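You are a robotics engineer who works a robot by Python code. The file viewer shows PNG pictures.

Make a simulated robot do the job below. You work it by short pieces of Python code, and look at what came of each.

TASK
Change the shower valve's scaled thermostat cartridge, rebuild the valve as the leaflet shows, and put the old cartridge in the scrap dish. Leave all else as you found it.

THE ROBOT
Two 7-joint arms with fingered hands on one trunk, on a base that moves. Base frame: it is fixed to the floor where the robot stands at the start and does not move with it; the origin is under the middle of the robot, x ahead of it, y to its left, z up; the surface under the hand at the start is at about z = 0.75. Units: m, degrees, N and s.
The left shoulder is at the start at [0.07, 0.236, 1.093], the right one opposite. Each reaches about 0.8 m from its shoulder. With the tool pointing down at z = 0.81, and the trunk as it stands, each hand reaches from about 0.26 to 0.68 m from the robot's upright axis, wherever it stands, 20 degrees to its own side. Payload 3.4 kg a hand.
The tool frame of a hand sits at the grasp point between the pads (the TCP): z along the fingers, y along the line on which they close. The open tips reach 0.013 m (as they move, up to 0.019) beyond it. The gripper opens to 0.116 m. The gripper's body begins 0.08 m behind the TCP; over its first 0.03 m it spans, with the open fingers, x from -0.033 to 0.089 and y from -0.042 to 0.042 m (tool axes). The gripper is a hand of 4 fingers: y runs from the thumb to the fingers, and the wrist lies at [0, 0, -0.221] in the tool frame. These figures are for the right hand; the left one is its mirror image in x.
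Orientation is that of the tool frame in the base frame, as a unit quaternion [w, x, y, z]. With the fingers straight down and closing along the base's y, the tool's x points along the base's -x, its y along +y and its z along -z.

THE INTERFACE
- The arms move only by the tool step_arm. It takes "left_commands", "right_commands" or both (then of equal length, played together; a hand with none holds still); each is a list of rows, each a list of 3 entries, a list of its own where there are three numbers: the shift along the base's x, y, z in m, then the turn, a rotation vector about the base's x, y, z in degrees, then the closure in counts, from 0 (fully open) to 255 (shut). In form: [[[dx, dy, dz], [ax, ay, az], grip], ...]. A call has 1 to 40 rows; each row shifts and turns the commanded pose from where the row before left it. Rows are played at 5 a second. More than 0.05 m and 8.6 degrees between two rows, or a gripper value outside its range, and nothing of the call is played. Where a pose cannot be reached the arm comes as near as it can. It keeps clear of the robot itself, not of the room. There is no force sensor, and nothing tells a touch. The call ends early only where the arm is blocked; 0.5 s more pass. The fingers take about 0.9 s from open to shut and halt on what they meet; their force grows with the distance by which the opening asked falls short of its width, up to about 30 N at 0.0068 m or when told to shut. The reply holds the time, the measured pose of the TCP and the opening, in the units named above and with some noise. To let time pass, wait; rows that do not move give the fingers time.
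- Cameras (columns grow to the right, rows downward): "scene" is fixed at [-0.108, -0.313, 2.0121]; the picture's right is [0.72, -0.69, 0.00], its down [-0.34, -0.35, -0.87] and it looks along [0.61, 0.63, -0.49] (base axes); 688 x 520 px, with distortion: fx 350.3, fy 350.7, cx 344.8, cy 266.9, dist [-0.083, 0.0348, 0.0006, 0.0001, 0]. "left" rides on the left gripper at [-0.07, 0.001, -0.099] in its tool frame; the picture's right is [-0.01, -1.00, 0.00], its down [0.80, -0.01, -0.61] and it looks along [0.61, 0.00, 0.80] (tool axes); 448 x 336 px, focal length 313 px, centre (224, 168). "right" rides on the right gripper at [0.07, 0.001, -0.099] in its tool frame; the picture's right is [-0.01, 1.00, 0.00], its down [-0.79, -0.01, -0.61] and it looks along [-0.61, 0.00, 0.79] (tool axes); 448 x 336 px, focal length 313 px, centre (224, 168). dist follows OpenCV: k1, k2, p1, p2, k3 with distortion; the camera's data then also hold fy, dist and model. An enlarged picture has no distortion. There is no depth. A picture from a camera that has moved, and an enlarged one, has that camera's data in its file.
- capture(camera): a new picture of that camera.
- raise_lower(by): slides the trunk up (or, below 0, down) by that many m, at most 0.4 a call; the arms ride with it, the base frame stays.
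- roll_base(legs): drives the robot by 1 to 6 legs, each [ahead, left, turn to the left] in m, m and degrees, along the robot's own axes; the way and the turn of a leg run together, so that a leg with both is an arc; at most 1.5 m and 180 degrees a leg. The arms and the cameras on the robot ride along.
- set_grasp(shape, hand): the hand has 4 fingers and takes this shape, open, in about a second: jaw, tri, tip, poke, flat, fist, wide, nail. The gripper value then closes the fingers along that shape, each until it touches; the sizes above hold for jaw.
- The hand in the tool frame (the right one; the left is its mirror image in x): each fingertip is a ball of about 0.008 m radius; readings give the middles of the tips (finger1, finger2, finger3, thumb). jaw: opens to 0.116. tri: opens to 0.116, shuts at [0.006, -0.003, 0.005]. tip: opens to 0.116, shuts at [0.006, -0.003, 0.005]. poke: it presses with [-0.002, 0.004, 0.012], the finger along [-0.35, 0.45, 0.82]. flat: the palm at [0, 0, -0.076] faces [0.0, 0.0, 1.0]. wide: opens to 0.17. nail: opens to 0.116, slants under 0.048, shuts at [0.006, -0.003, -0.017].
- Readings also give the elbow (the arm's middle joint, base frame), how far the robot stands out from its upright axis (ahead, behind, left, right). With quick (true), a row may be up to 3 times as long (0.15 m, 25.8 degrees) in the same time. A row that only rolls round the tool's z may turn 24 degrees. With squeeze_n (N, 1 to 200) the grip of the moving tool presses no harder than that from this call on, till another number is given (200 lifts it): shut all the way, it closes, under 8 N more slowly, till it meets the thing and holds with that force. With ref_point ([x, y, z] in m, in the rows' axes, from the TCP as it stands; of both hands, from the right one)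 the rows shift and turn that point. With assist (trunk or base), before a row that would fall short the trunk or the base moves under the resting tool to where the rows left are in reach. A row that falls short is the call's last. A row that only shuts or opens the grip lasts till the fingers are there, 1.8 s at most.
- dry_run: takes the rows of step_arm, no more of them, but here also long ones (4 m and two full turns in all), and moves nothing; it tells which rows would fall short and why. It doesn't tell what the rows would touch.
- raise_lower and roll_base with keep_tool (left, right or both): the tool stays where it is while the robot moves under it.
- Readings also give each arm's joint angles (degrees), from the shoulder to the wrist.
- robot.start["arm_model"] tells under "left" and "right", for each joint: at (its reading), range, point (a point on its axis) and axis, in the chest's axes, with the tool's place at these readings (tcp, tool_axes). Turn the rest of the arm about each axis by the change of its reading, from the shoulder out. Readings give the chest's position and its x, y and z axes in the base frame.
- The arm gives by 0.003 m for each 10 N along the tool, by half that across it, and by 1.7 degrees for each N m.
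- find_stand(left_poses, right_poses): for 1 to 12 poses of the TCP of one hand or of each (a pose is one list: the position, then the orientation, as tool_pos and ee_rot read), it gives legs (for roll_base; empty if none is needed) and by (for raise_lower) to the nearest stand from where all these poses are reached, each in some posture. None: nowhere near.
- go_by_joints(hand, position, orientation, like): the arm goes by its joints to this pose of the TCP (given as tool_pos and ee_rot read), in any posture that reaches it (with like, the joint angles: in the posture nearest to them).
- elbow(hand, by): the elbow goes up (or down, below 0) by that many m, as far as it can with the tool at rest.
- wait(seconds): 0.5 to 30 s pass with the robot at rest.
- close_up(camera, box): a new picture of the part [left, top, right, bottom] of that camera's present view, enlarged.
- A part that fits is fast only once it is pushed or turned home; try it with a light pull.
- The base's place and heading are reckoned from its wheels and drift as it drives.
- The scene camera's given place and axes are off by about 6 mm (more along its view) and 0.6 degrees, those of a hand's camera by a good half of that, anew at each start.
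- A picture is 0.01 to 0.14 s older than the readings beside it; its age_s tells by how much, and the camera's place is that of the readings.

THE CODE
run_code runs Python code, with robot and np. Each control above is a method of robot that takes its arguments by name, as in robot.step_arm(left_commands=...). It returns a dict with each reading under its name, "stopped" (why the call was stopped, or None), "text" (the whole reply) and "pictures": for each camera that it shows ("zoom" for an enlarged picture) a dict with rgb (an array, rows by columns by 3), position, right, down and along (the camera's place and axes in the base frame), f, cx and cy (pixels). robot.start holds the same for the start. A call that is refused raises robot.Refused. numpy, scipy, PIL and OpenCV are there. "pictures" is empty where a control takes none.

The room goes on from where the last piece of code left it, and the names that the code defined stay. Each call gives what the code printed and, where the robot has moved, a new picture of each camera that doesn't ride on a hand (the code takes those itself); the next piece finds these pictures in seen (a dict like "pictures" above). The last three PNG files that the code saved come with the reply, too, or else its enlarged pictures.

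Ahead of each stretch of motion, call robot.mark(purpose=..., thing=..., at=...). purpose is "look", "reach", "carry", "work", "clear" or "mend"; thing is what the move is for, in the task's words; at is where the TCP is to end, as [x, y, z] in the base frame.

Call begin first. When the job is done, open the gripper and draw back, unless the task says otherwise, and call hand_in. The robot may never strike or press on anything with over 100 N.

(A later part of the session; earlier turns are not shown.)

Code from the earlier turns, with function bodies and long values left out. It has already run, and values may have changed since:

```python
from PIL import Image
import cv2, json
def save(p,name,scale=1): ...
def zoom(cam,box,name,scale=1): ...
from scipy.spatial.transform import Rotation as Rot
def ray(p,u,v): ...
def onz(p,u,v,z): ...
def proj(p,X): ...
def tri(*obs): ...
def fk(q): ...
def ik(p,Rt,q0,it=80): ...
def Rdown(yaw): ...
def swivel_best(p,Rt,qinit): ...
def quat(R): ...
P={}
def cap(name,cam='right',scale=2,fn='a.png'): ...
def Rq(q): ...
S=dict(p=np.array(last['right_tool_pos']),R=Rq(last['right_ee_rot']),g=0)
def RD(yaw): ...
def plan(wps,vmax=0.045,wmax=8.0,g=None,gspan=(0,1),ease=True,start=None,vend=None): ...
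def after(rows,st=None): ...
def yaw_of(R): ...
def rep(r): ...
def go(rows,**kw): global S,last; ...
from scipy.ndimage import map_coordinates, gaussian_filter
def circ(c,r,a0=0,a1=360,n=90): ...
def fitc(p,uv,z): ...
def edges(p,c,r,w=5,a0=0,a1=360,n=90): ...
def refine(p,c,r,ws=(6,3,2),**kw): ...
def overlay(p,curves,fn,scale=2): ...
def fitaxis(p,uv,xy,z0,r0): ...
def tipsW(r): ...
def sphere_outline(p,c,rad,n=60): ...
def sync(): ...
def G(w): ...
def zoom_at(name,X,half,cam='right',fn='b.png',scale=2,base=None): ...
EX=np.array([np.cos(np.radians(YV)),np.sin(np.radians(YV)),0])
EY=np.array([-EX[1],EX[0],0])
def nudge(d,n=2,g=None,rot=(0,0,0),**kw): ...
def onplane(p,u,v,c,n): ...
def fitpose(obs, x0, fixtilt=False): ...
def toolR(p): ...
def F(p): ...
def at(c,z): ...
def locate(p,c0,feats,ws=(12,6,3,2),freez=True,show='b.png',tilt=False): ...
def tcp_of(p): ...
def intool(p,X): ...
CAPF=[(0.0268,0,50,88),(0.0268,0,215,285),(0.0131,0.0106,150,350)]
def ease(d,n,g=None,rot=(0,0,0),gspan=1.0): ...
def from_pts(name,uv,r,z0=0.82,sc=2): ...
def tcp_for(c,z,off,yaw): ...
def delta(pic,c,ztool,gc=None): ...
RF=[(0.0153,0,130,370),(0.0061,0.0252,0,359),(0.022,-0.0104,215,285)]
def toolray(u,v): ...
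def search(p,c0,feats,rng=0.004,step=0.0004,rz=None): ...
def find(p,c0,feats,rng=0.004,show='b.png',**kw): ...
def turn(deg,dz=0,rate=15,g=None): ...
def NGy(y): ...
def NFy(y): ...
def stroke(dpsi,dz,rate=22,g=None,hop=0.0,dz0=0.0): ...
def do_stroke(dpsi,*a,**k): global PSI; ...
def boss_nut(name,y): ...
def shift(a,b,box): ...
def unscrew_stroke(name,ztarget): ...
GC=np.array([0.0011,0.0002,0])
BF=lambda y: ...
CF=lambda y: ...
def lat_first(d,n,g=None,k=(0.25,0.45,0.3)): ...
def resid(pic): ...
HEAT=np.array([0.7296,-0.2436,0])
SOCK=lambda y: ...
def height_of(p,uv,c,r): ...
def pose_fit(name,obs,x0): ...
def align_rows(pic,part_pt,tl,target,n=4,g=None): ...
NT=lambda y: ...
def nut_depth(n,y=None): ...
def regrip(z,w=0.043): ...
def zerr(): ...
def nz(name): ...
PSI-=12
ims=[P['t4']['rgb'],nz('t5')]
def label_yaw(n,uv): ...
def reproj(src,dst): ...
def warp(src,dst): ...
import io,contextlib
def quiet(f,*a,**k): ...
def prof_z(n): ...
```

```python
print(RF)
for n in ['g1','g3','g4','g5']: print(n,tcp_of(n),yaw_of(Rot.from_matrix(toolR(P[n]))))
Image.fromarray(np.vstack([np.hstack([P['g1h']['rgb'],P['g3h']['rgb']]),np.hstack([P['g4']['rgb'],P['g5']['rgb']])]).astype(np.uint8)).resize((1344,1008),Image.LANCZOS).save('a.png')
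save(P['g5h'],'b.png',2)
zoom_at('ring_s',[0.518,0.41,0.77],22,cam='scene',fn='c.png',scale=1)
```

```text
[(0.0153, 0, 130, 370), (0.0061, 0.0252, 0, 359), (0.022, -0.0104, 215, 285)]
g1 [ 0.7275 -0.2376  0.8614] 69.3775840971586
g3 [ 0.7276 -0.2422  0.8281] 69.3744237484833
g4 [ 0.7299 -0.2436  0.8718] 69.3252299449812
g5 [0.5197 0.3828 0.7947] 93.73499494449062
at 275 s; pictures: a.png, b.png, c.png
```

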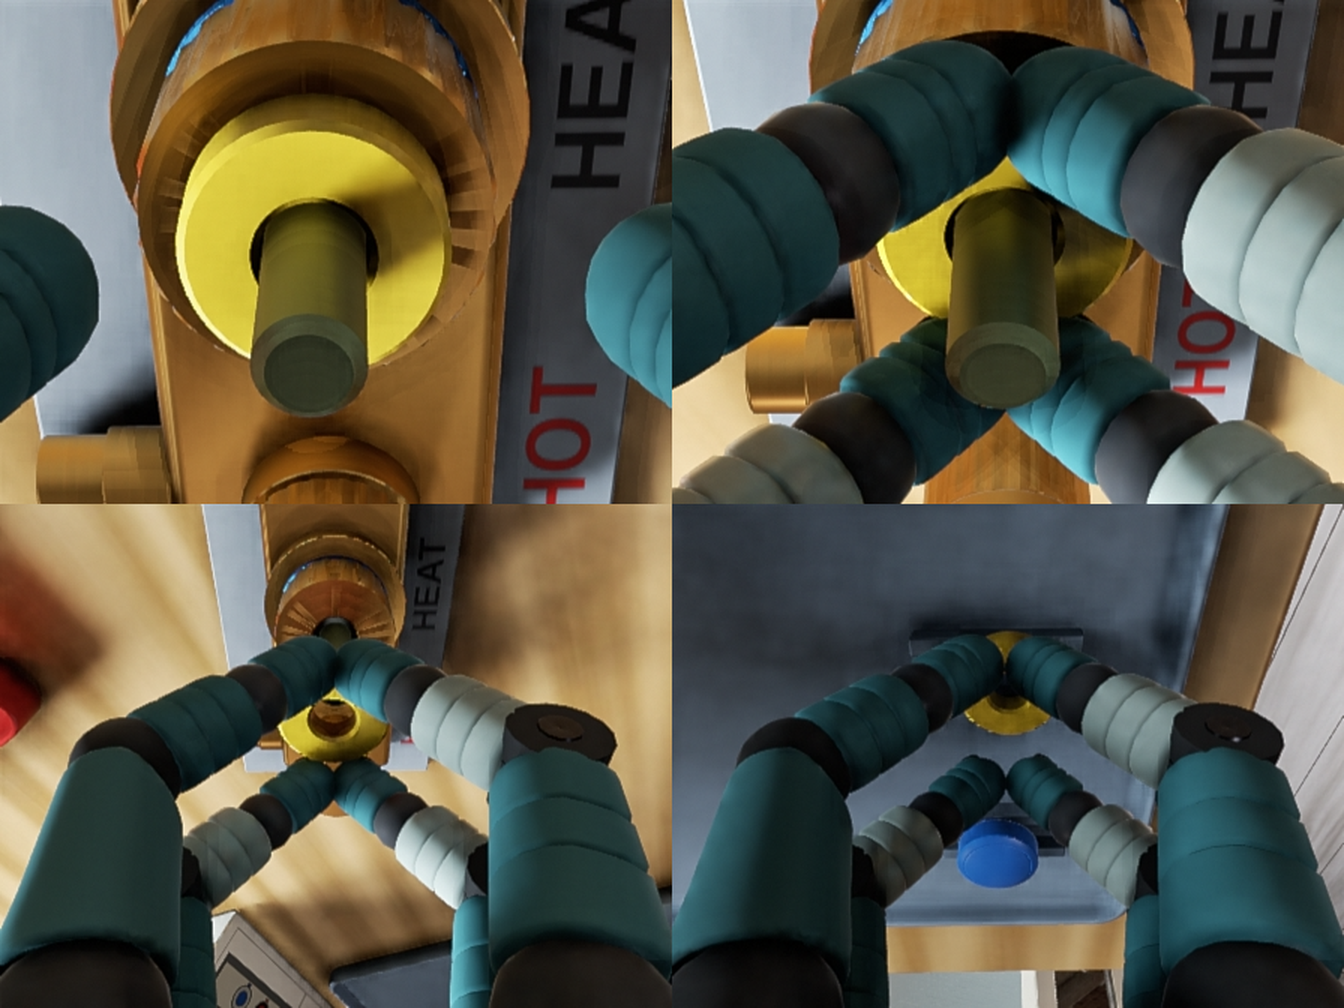

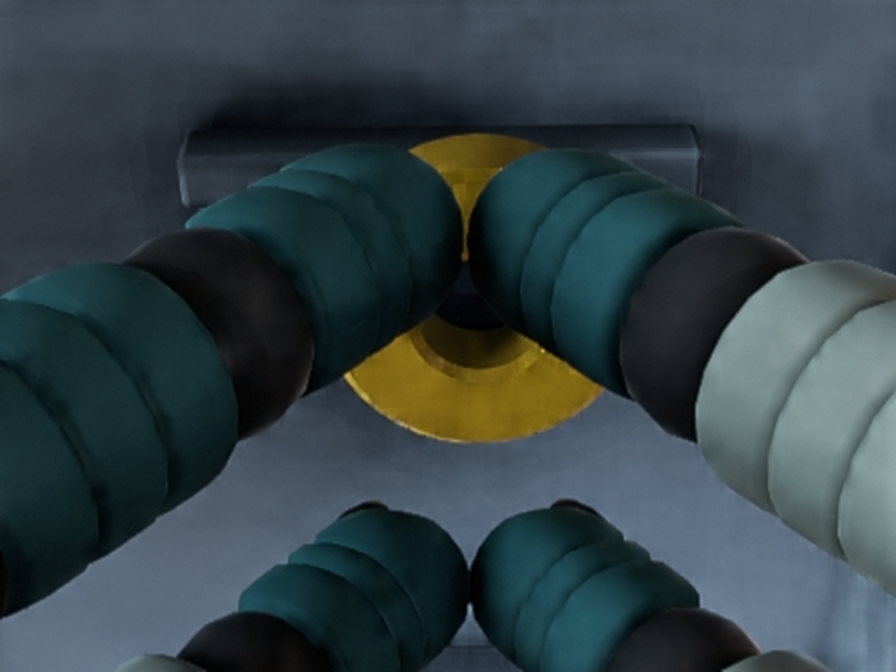

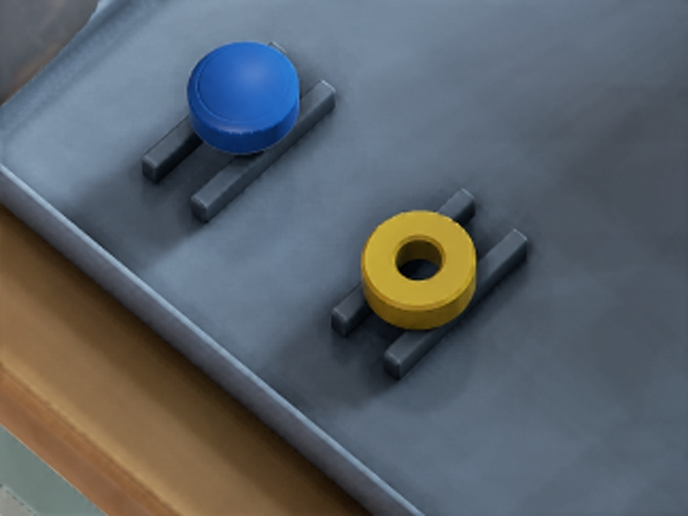

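```python
robot.mark(purpose='clear',thing='nut',at=[0.7296,-0.2436,0.875])
go([[[0,0,0],[0,0,0],G(0.043)]])
ring=np.array([0.518,0.382,0.773])
tgt=tcp_for(ring,0.798,GC,93.8)
robot.mark(purpose='reach',thing='yellow stop ring',at=list(map(float,tcp_for(ring,0.7742,GC,93.8))))
rows=plan([(S['p']+[0,0,0.06],RD(PSI+3)),(np.array([0.68,-0.11,0.89]),RD(35)),(at(tgt,0.86)+[0.015,-0.06,0],RD(89)),(tgt,RD(93.8))],g=G(0.03),gspan=(0.4,0.8))
print(len(rows)); go(rows)
cap('y1',fn='a.png')
zoom_at('y1h',ring,75,fn=None)
c=find('y1h',ring,[(0.0153,0,0,359)],show='b.png')
print(resid('y1'))
```

```text
t 276.9 stopped None pos [ 0.7303 -0.2442  0.812 ] cmd [ 0.7296 -0.2436  0.8117] err mm [ 0.7 -0.6  0.3] yaw -3.6 rot err [-0.24 -0.22  0.15] w 0.0442 
  q [74.4, 128.4, -98.3, 86.9, -78.7, 70.1, 100.7] elbow [0.4425, -0.2495, 1.1287] chest [0.12, 0.098, 1.0956] 
  tips [[0.0184, 0.0296, 0.0055], [-0.0195, 0.0301, 0.0054], [-0.0186, -0.0301, 0.0038], [0.0187, -0.0301, 0.0048]]
20
t 282.2 stopped None pos [0.5174 0.382  0.7973] cmd [0.5181 0.3831 0.798 ] err mm [-0.7 -1.1 -0.7] yaw 93.8 rot err [-0.01  0.32  0.01] w 0.0294 
  q [70.0, 37.9, -78.3, 98.9, -105.4, 91.5, 106.8] elbow [0.6002, 0.0901, 1.0203] chest [0.1201, 0.1001, 1.093] 
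  tips [[0.0196, 0.0237, 0.0053], [-0.0185, 0.0241, 0.0053], [-0.0185, -0.0229, 0.005], [0.0192, -0.0242, 0.0048]]
centre [0.518  0.3775 0.7797] tool [ 0.0042 -0.001   0.0169] inliers 0.89 100 
[-0.001  -0.0012 -0.001 ]
at 282 s; pictures: scene, a.png, b.png
```

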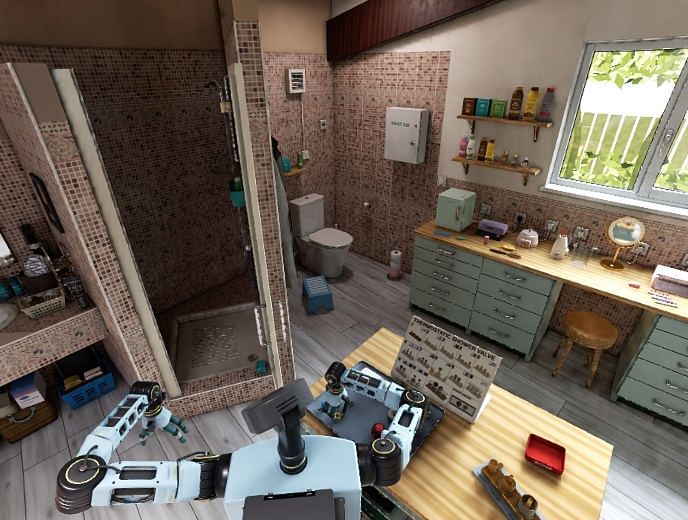

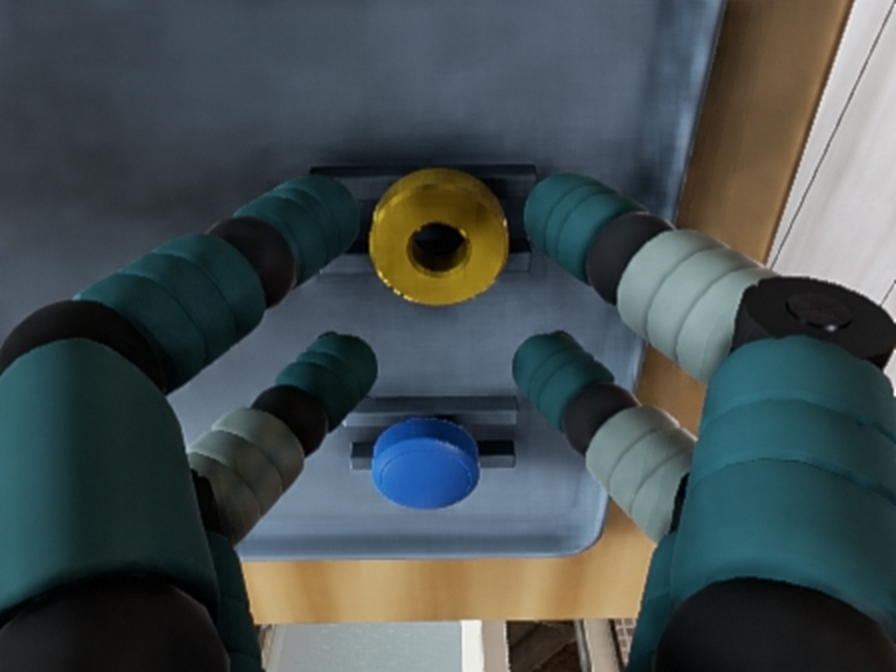

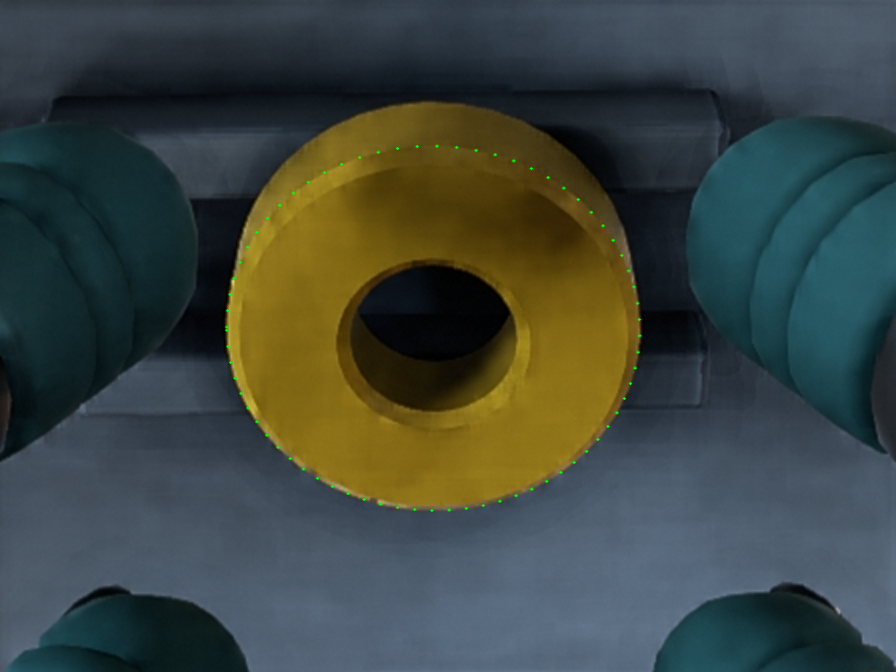

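```python
RG=lambda y:[(0.0163,-0.001,0,359),(0.0153,0,y+100,y+260),(0.0076,0,0,359),(0.0163,-0.009,y+130,y+230)]
c=find('y1h',ring,RG(93.8),show='b.png')
c1=find('y1h',ring,[(0.0163,-0.001,0,359)],show=None)
p=F('y1h')
for uv in [(600,118),(640,188),(670,345),(670,405)]:
    X=onz(p,uv[0]/2,uv[1]/2,c[2]-0.010); print(uv,intool('y1h',X))
print(delta('y1h',c,0.0012))
cb=find('y1',[0.517,0.456,0.7815],CAPF,show='a.png'); print(CAPF)
```

```text
centre [0.5179 0.3819 0.7728] tool [-0.0002 -0.0011  0.0238] inliers 0.84 283 
centre [0.5179 0.382  0.7728] tool [-0.0002 -0.0012  0.0238] inliers 0.9 105 
(600, 118) [0.0144 0.012  0.0339]
(640, 188) [0.0085 0.0154 0.0338]
(670, 345) [-0.0059  0.0187  0.0338]
(670, 405) [-0.0118  0.019   0.0338]
[ 0.0012  0.0013 -0.0226]
centre [0.5172 0.46   0.7842] tool [-0.0781 -0.0055  0.0122] inliers 0.76 29 
[(0.0268, 0, 50, 88), (0.0268, 0, 215, 285), (0.0131, 0.0106, 150, 350)]
at 282 s; pictures: b.png, a.png
```

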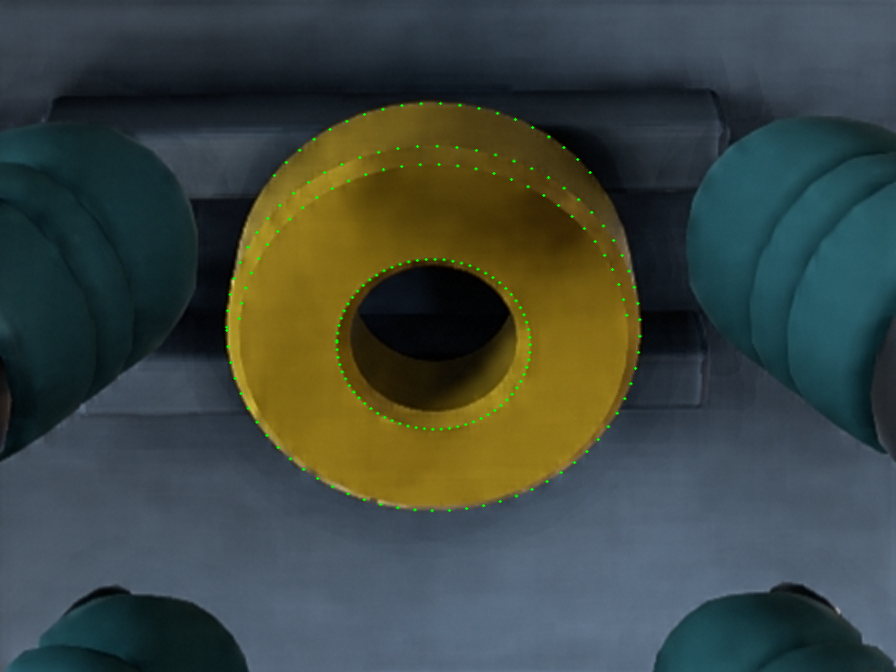

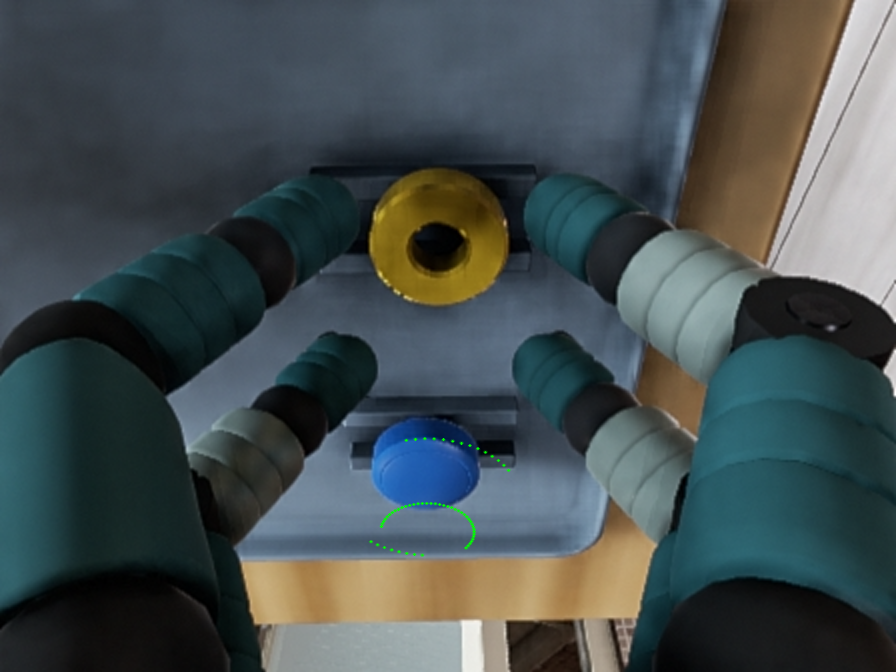

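```python
d=delta('y1h',c,0.0016,gc=(0.0005,0.0002))+0.5*np.array([-0.001,-0.0012,-0.001]); print(d)
go(lat_first(d,5,g=G(0.026)))
zoom_at('y2h',ring,75,fn=None)
c=find('y2h',c,RG(93.8),show='b.png'); print(resid('y2h'))
```

```text
[ 0.0008  0.0001 -0.0227]
t 283.7 stopped None pos [0.5185 0.3825 0.7753] cmd [0.5189 0.3832 0.7753] err mm [-0.4 -0.7 -0. ] yaw 93.8 rot err [-0.01  0.32  0.01] w 0.0261 
  q [68.1, 37.6, -79.5, 97.6, -107.3, 89.1, 106.2] elbow [0.5958, 0.0854, 1.0133] chest [0.1201, 0.1001, 1.093] 
  tips [[0.0187, 0.0215, 0.0036], [-0.019, 0.0213, 0.0048], [-0.0189, -0.0212, 0.0059], [0.0195, -0.0204, 0.0053]]
centre [0.5165 0.3825 0.7725] tool [-0.0008 -0.0001  0.0018] inliers 0.89 275 
[-0.0014 -0.0011 -0.0005]
at 284 s; pictures: scene, b.png
```

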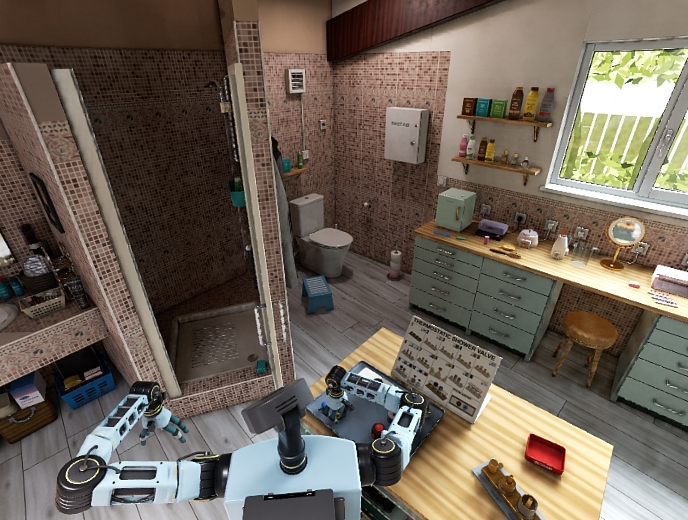

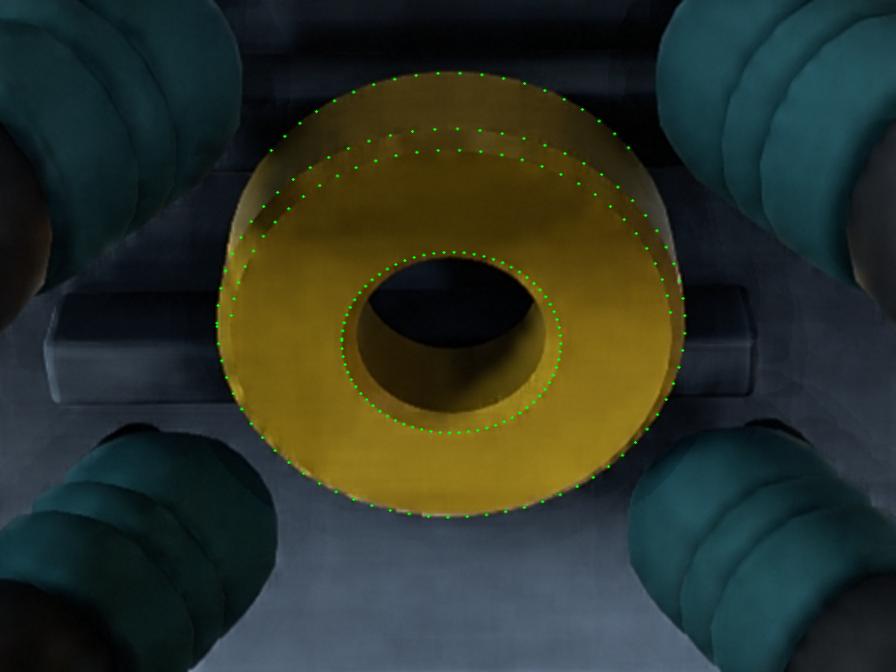

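```python
go([[[0,0.0004,-0.0007],[0,0,0],G(0.022)],[[0,0,0],[0,0,0],255]],squeeze_n=12)
zoom_at('y3h',ring,75,fn='a.png')
RH=lambda y:[(0.0163,-0.001,y-105,y-45),(0.0163,-0.001,y+45,y+105),(0.0163,-0.001,y-25,y+25),(0.0076,0,0,359)]
c=locate('y3h',c,RH(93.8),ws=(20,10,4,2),show='b.png')
```

```text
t 285.3 stopped None pos [0.519  0.3833 0.7737] cmd [0.5189 0.3836 0.7746] err mm [ 0.1 -0.3 -0.9] yaw 93.8 rot err [-0.01  0.32  0.01] w 0.0011 
  q [68.1, 37.3, -79.5, 97.3, -107.3, 89.1, 106.1] elbow [0.5948, 0.0859, 1.0107] chest [0.12, 0.0999, 1.0929] 
  tips [[0.0189, 0.011, 0.0054], [-0.0186, 0.0072, 0.0036], [-0.0186, -0.0089, 0.0041], [0.0195, -0.0073, 0.0042]]
centre [0.5165 0.3846 0.77  ] tool [-0.0021  0.0008  0.0036] inliers 0.59 111
at 285 s; pictures: scene, a.png, b.png
```

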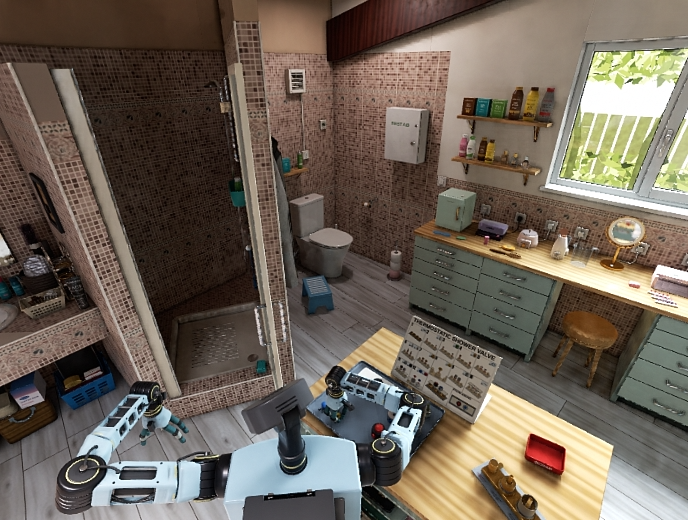

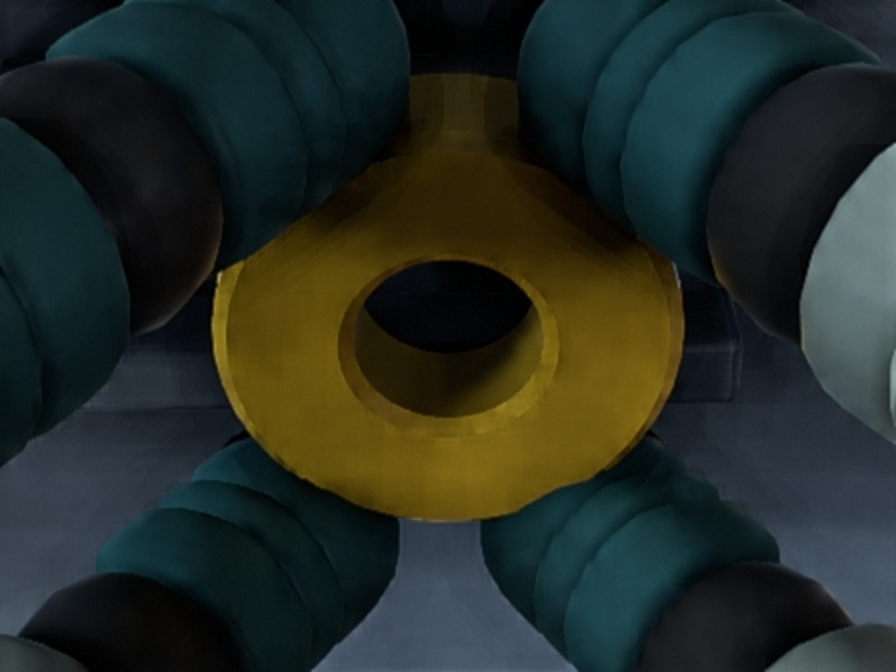

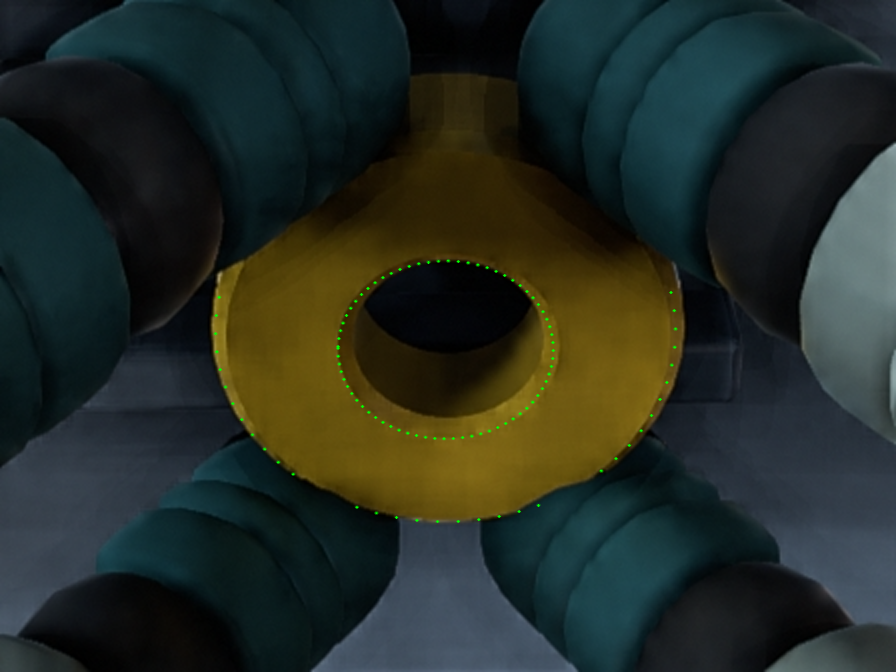

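```python
RH=lambda y:[(0.0163,-0.001,y-100,y-50),(0.0163,-0.001,y+50,y+100),(0.0163,-0.001,y-20,y+20),(0.0076,0,0,359),(0.0163,-0.009,y+168,y+192),(0.0153,0,y+160,y+200)]
def inh(n,feats,z=0.001,x=0,show='b.png',**k):
    return find(n,tcp_of(n)+toolR(P[n])@np.array([x,0,z]),feats,rng=0.002,show=show,**k)
inh('y3h',RH(93.8),show=None)
robot.mark(purpose='carry',thing='yellow stop ring',at=[0.7285,-0.243,0.827])
go(ease([0,0,0.015],3))
zoom_at('y4h',tcp_of('y3h')+[0,0,0.014],75,fn='a.png')
c=inh('y4h',RH(93.8),tilt=True)
```

```text
centre [0.5165 0.3824 0.7729] tool [0.0001 0.001  0.0007] inliers 0.97 150 
t 286.4 stopped None pos [0.5198 0.3827 0.7907] cmd [0.5189 0.3836 0.7896] err mm [ 0.9 -0.9  1.1] yaw 93.8 rot err [-0.01  0.32  0.01] w 0.0012 
  q [69.3, 37.7, -78.5, 98.4, -106.1, 90.8, 106.5] elbow [0.6007, 0.0879, 1.0173] chest [0.1201, 0.1001, 1.093] 
  tips [[0.0188, 0.0087, 0.004], [-0.0189, 0.0033, 0.003], [-0.0186, -0.0089, 0.0041], [0.0187, -0.0023, 0.0025]]
centre [0.5178 0.3832 0.7901] tool [-0.0003 -0.0003 -0.0008] inliers 0.97 156 ('tilt', array([-1.3, -0.8]))
at 286 s; pictures: scene, a.png, b.png
```

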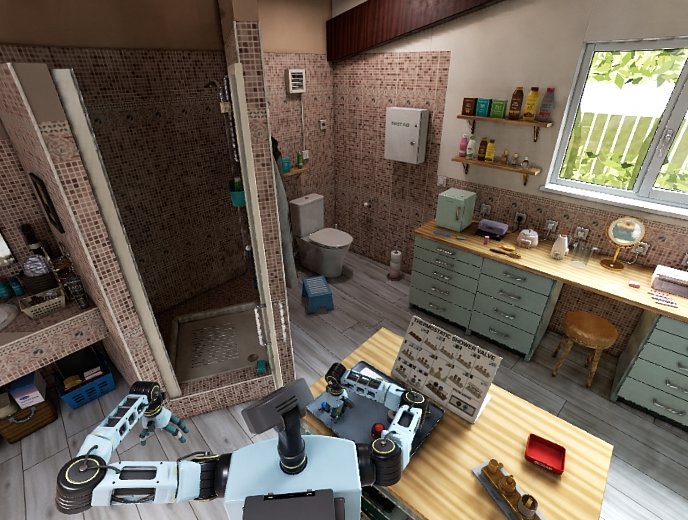

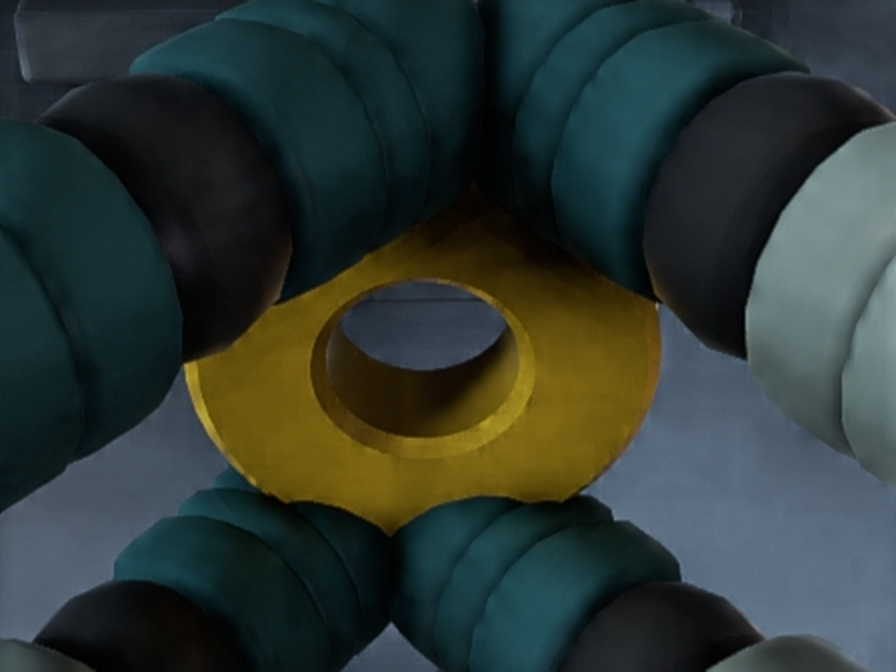

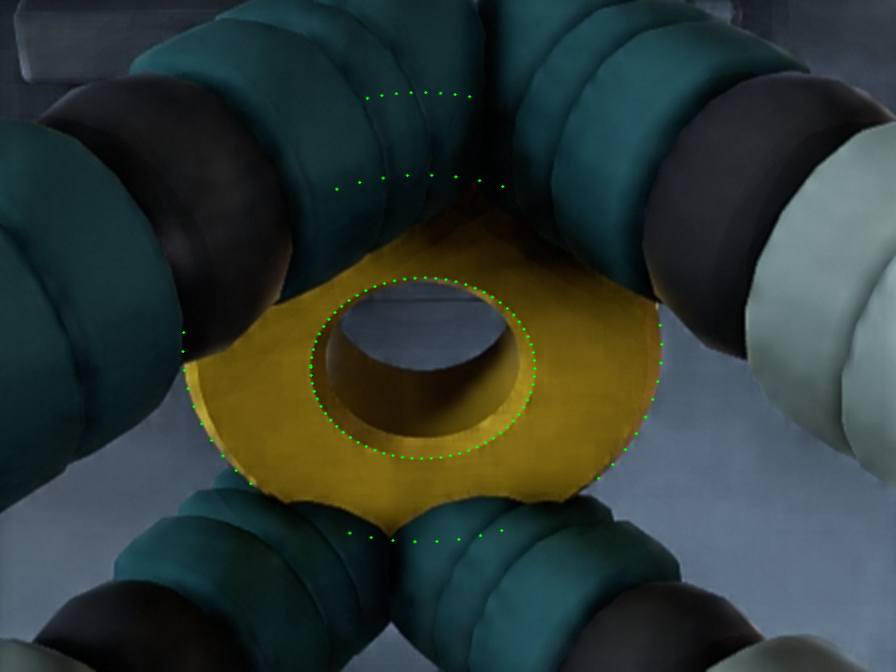

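```python
tgt=tcp_for([0.7285,-0.2425],0.868,(-0.0003,-0.0003),69.3)
rows=plan([(S['p']+[0.003,-0.01,0.03],S['R']),(np.array([0.57,0.24,0.865]),RD(88)),(at(tgt,0.885)+[-0.02,0.06,0],RD(71)),(tgt,RD(69.3))],vmax=0.045)
print(len(rows)); go(rows)
cap('y5',fn='a.png')
zoom_at('y5h',tcp_of('y5'),75,fn=None)
RH2=lambda y:[(0.0163,-0.001,y-90,y-50),(0.0163,-0.001,y+50,y+90),(0.0076,0,0,359)]
c=inh('y5h',RH2(69.3),z=-0.0008,tilt=True)
zoom_at('y5n',at(HEAT,0.805),60,fn='c.png')
print(resid('y5'))
```

```text
18
t 291.4 stopped None pos [ 0.7291 -0.2431  0.8684] cmd [ 0.7281 -0.2427  0.868 ] err mm [ 1.  -0.4  0.4] yaw 69.4 rot err [0.09 0.07 0.08] w 0.0002 
  q [72.8, 131.4, -88.6, 88.3, -78.0, 78.9, 27.8] elbow [0.4271, -0.251, 1.1429] chest [0.1205, 0.0976, 1.0941] 
  tips [[0.0192, 0.0071, 0.0042], [-0.0189, 0.001, 0.0017], [-0.0188, -0.0079, 0.0037], [0.0198, -0.0011, 0.0018]]
centre [ 0.732  -0.2408  0.863 ] tool [-0.004  -0.0023  0.0043] inliers 0.89 95 ('tilt', array([2.5, 1.5]))
[ 0.0007 -0.0008 -0.0002]
at 291 s; pictures: scene, a.png, b.png, c.png
```

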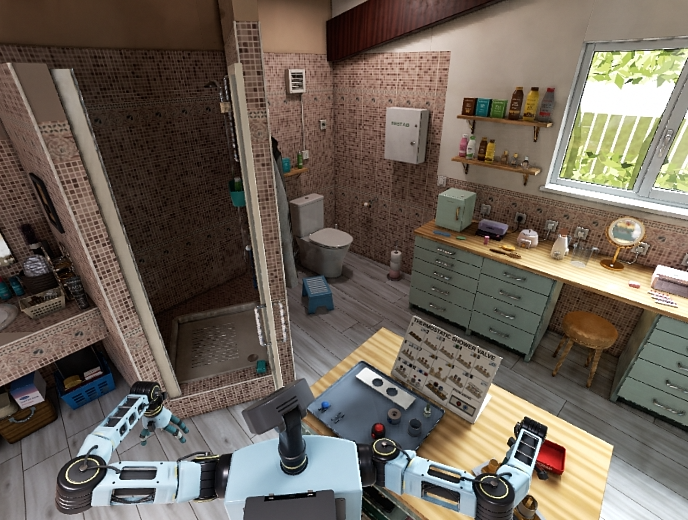

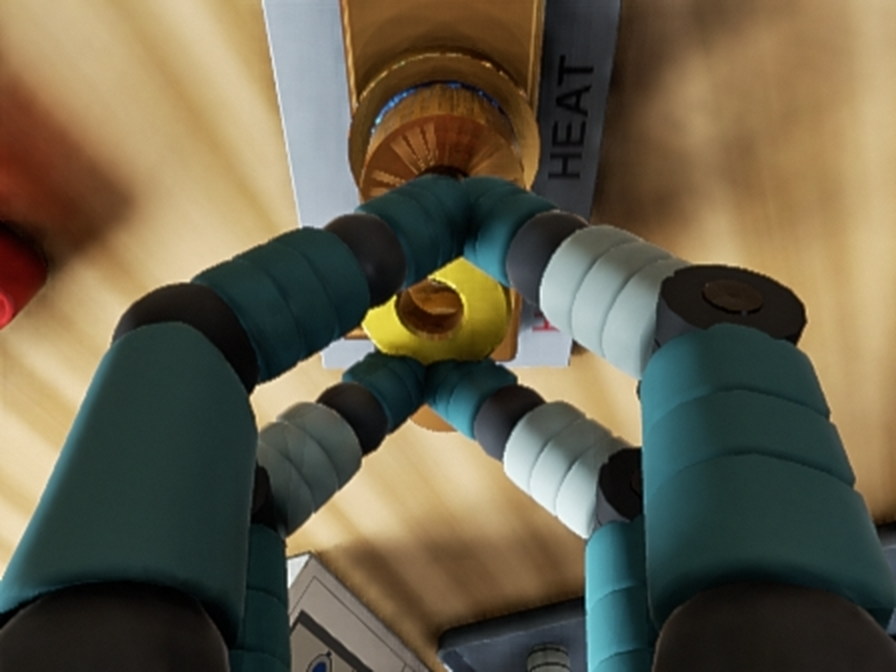

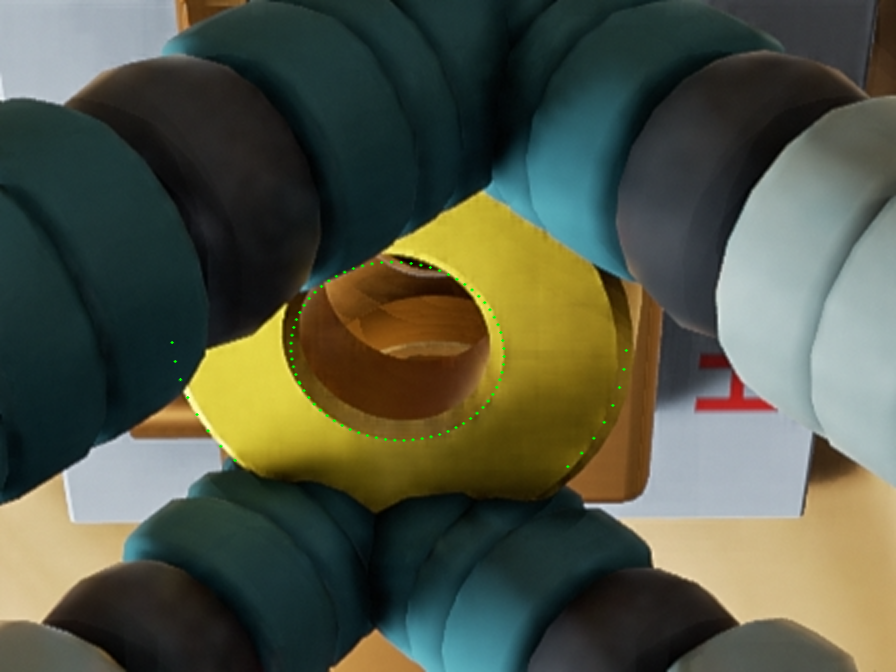

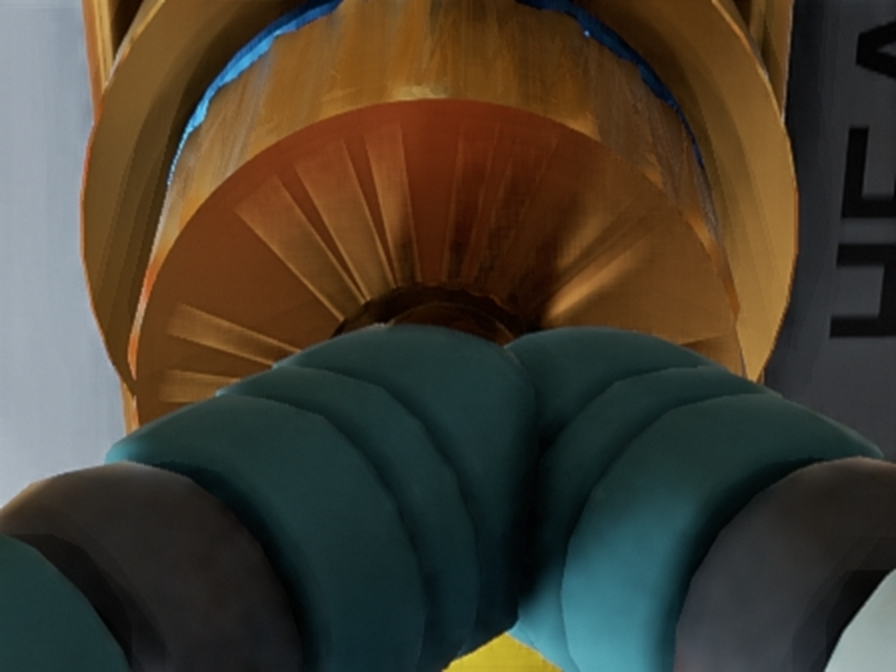

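```python
o=[([(283,340),(290,305),(380,255),(420,254),(460,270),(492,305),(503,350),(495,390),(465,425),(420,439),(380,439),(330,420),(295,382)],0.0076,0),
([(301,345),(310,305),(490,335),(480,375),(450,408),(400,420),(350,410),(315,380)],0.0066,-0.001),
([(325,290),(335,315),(360,342),(400,356),(440,358),(485,343)],0.0066,-0.009),
([(600,280),(615,330),(617,370),(605,415),(580,455)],0.0153,0),
([(628,300),(633,345),(628,390),(610,430),(187,395),(205,428),(235,460)],0.0163,-0.001)]
x,tl,f=pose_fit('y5h',o,tcp_of('y5h')); print(x,intool('y5h',x),np.degrees(tl),f)
RB=lambda y:[(0.0163,-0.001,y-80,y-50),(0.0163,-0.001,y+50,y+90),(0.0076,0,0,359),(0.0066,-0.001,y-90,y+90),(0.0066,-0.009,y-50,y+50)]
c=locate('y5h',x,RB(69.3),ws=(2,1.5),show='a.png',tilt=True)
y=69.3
NB=lambda y:[(0.022,0,y+100,y+260),(0.0296,-0.030,y+70,y+130),(0.0296,-0.030,y-130,y-70)]
nb=find('y5n',[0.7285,-0.2425,0.8136],NB(69.3),show='b.png')
print((c-nb)@EX,(c-nb)@EY,(x-nb)@EX,(x-nb)@EY)
```

```text
[ 0.731  -0.244   0.8671] [-0.0006 -0.0024  0.0001] [5.9603 5.8528] [ 0.4  0.1 -2.3  0.8  2.2  1.6 -0.3 -0.2  0.6 -0.3  0.3  1.1  0.7  0.6
 -1.8  0.1 -2.  -1.  -0.4  1.4  1.4 -0.6 -0.4 -0.2 -1.7 -0.7  3.  -0.4
 -0.4  0.1 -0.3 -0.8  0.4 -0.1  0.3 -0.5 -0.8  0.4  0.2]
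centre [ 0.7309 -0.2444  0.8677] tool [-0.0002 -0.0025 -0.0004] inliers 0.81 93 ('tilt', array([-0.3,  2.4]))
centre [ 0.7289 -0.2434  0.8136] tool [-0.0003 -0.0003  0.0537] inliers 0.9 82 
-0.00018614564532069526 -0.0022300930944972367 0.00018144445003776176 -0.002173892204769463
at 291 s; pictures: a.png, b.png
```

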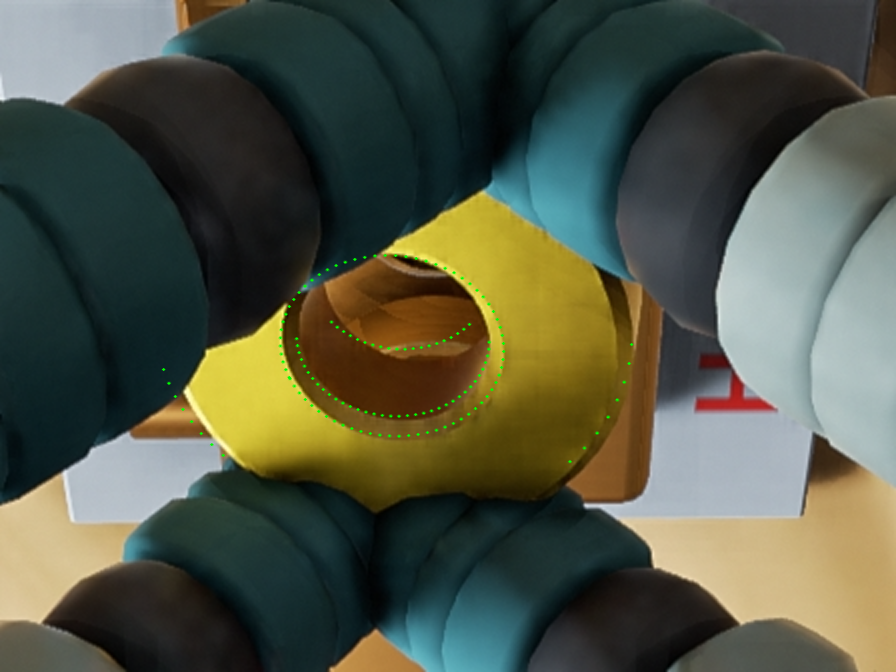

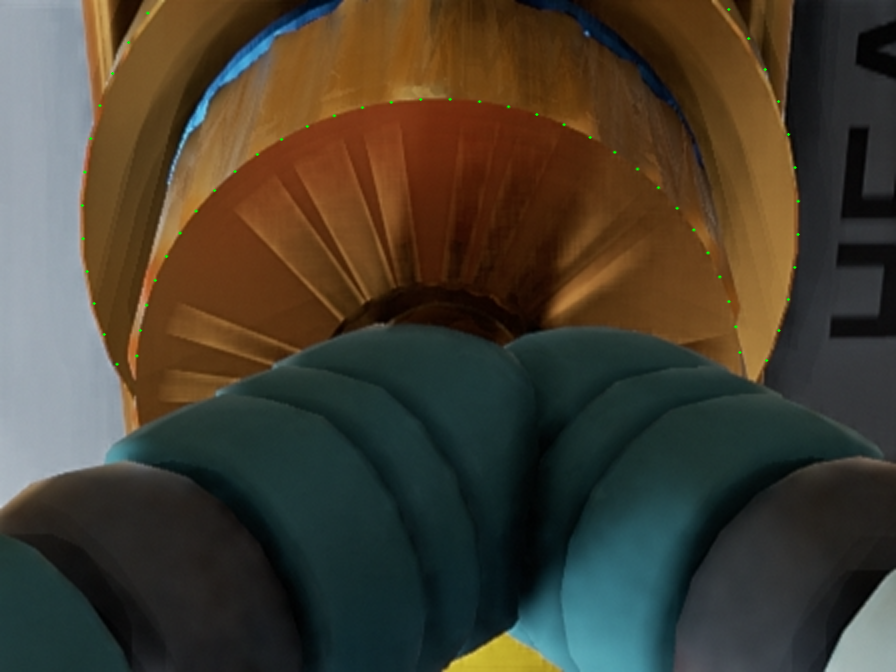

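```python
ax=Rot.from_rotvec([tl[0],tl[1],0]).apply([0,0,1])
pt=x-0.007*ax
d,rv=align_rows('y5h',pt,0.7*tl,at(nb,pt[2]-0.002)); print(d,rv)
rows=ease(d,3,rot=rv)+ease([0,0,-0.022],6)
go(rows)
cap('y6',fn='a.png')
zoom_at('y6h',tcp_of('y6'),75,fn='b.png')
print(resid('y6'))
```

```text
[-0.0019  0.0004 -0.0021] [-4.1722 -4.097   0.    ]
t 293.5 stopped None pos [ 0.7254 -0.243   0.8443] cmd [ 0.7262 -0.2423  0.8439] err mm [-0.8 -0.7  0.4] yaw 69.7 rot err [0.29 0.04 0.32] w 0.0002 
  q [71.9, 133.8, -92.5, 95.3, -83.5, 70.3, 33.0] elbow [0.4157, -0.2542, 1.1448] chest [0.1204, 0.098, 1.0942] 
  tips [[0.019, 0.0028, 0.0018], [-0.0186, 0.0016, 0.0029], [-0.0186, -0.0068, 0.0044], [0.0182, -0.0034, 0.0025]]
[-0.0009 -0.0003  0.    ]
at 294 s; pictures: scene, a.png, b.png
```

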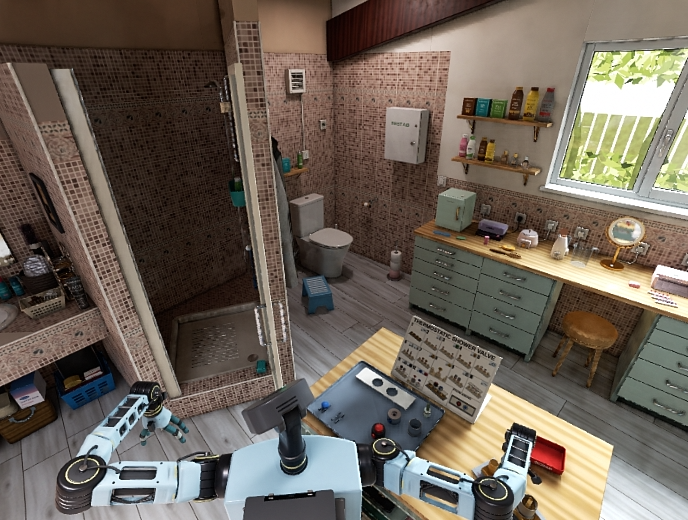

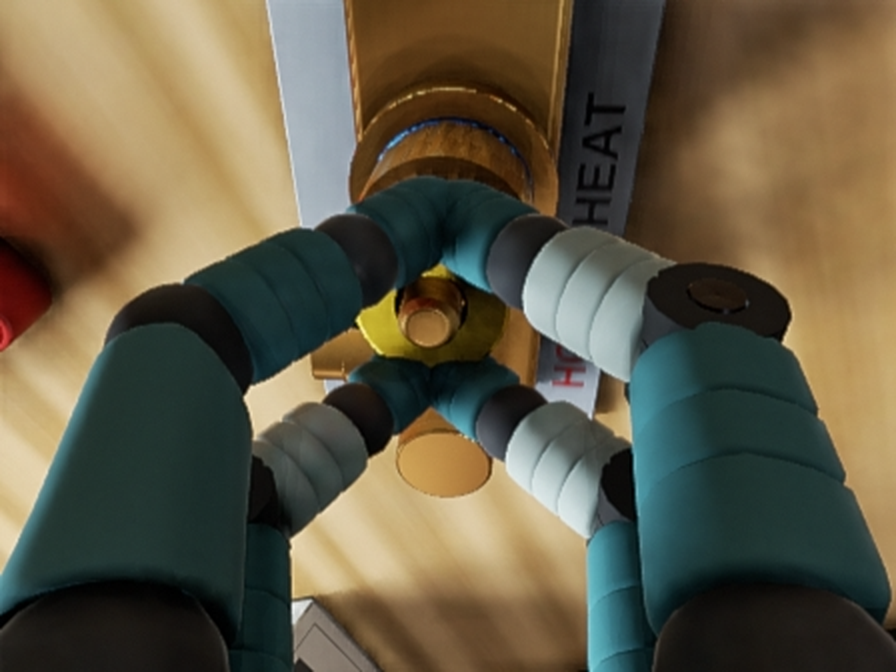

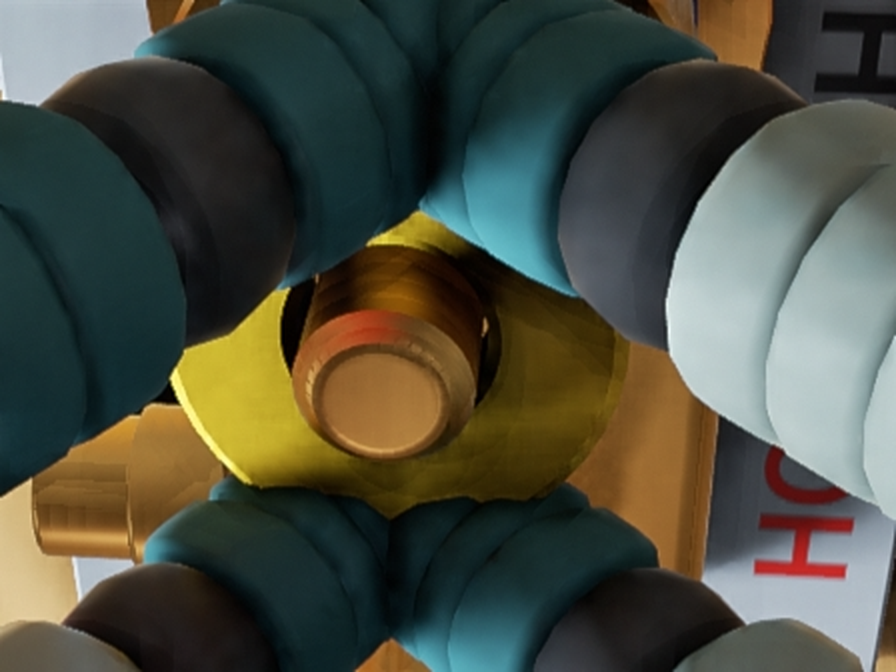

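```python
go(ease([0,0,-0.0172],5))
zoom_at('y7h',tcp_of('y6')-[0,0,0.017],85,fn='a.png')
go([[[0,0,0.0005],[0,0,0],G(0.012)],[[0,0,0.0005],[0,0,0],G(0.028)],[[0,0,0],[0,0,0],G(0.028)]])
cap('y8',fn=None)
zoom_at('y8h',at(HEAT,0.826),85,fn='c.png')
c=find('y8h',[0.729,-0.2432,0.8236],[(0.0163,-0.001,69+40,69+320),(0.0153,0,69+100,69+260),(0.0076,0,69+90,69+270)],show='b.png',tilt=True)
st=find('y8h',at(c,0.8485),CF(69.3)[:2],show=None)
```

```text
t 295.1 stopped None pos [ 0.7251 -0.2416  0.8344] cmd [ 0.7262 -0.2423  0.8267] err mm [-1.1  0.7  7.7] yaw 69.6 rot err [-0.06 -0.07  0.21] w 0.0002 
  q [73.9, 133.0, -95.3, 95.0, -85.5, 69.0, 33.7] elbow [0.4198, -0.2543, 1.139] chest [0.1193, 0.0976, 1.0984] 
  tips [[0.0184, 0.0019, 0.001], [-0.0185, 0.0001, 0.0024], [-0.0186, -0.0068, 0.0044], [0.0204, -0.0041, 0.0034]]
t 296.8 stopped None pos [ 0.726  -0.2432  0.828 ] cmd [ 0.7262 -0.2423  0.8277] err mm [-0.2 -0.9  0.3] yaw 69.7 rot err [0.31 0.2  0.31] w 0.0281 
  q [74.2, 132.8, -96.0, 94.8, -85.3, 68.6, 33.6] elbow [0.4217, -0.2565, 1.1405] chest [0.1207, 0.0976, 1.0983] 
  tips [[0.0194, 0.0218, 0.0059], [-0.0191, 0.0244, 0.0047], [-0.0198, -0.0219, 0.0046], [0.0186, -0.0219, 0.0042]]
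centre [ 0.728  -0.2433  0.8232] tool [-0.0004 -0.0023  0.0036] inliers 0.96 170 ('tilt', array([ 0.2, -0.7]))
centre [ 0.7281 -0.243   0.8482] tool [ 0.0002 -0.0045 -0.0213] inliers 0.91 200
at 297 s; pictures: scene, a.png, c.png, b.png
```

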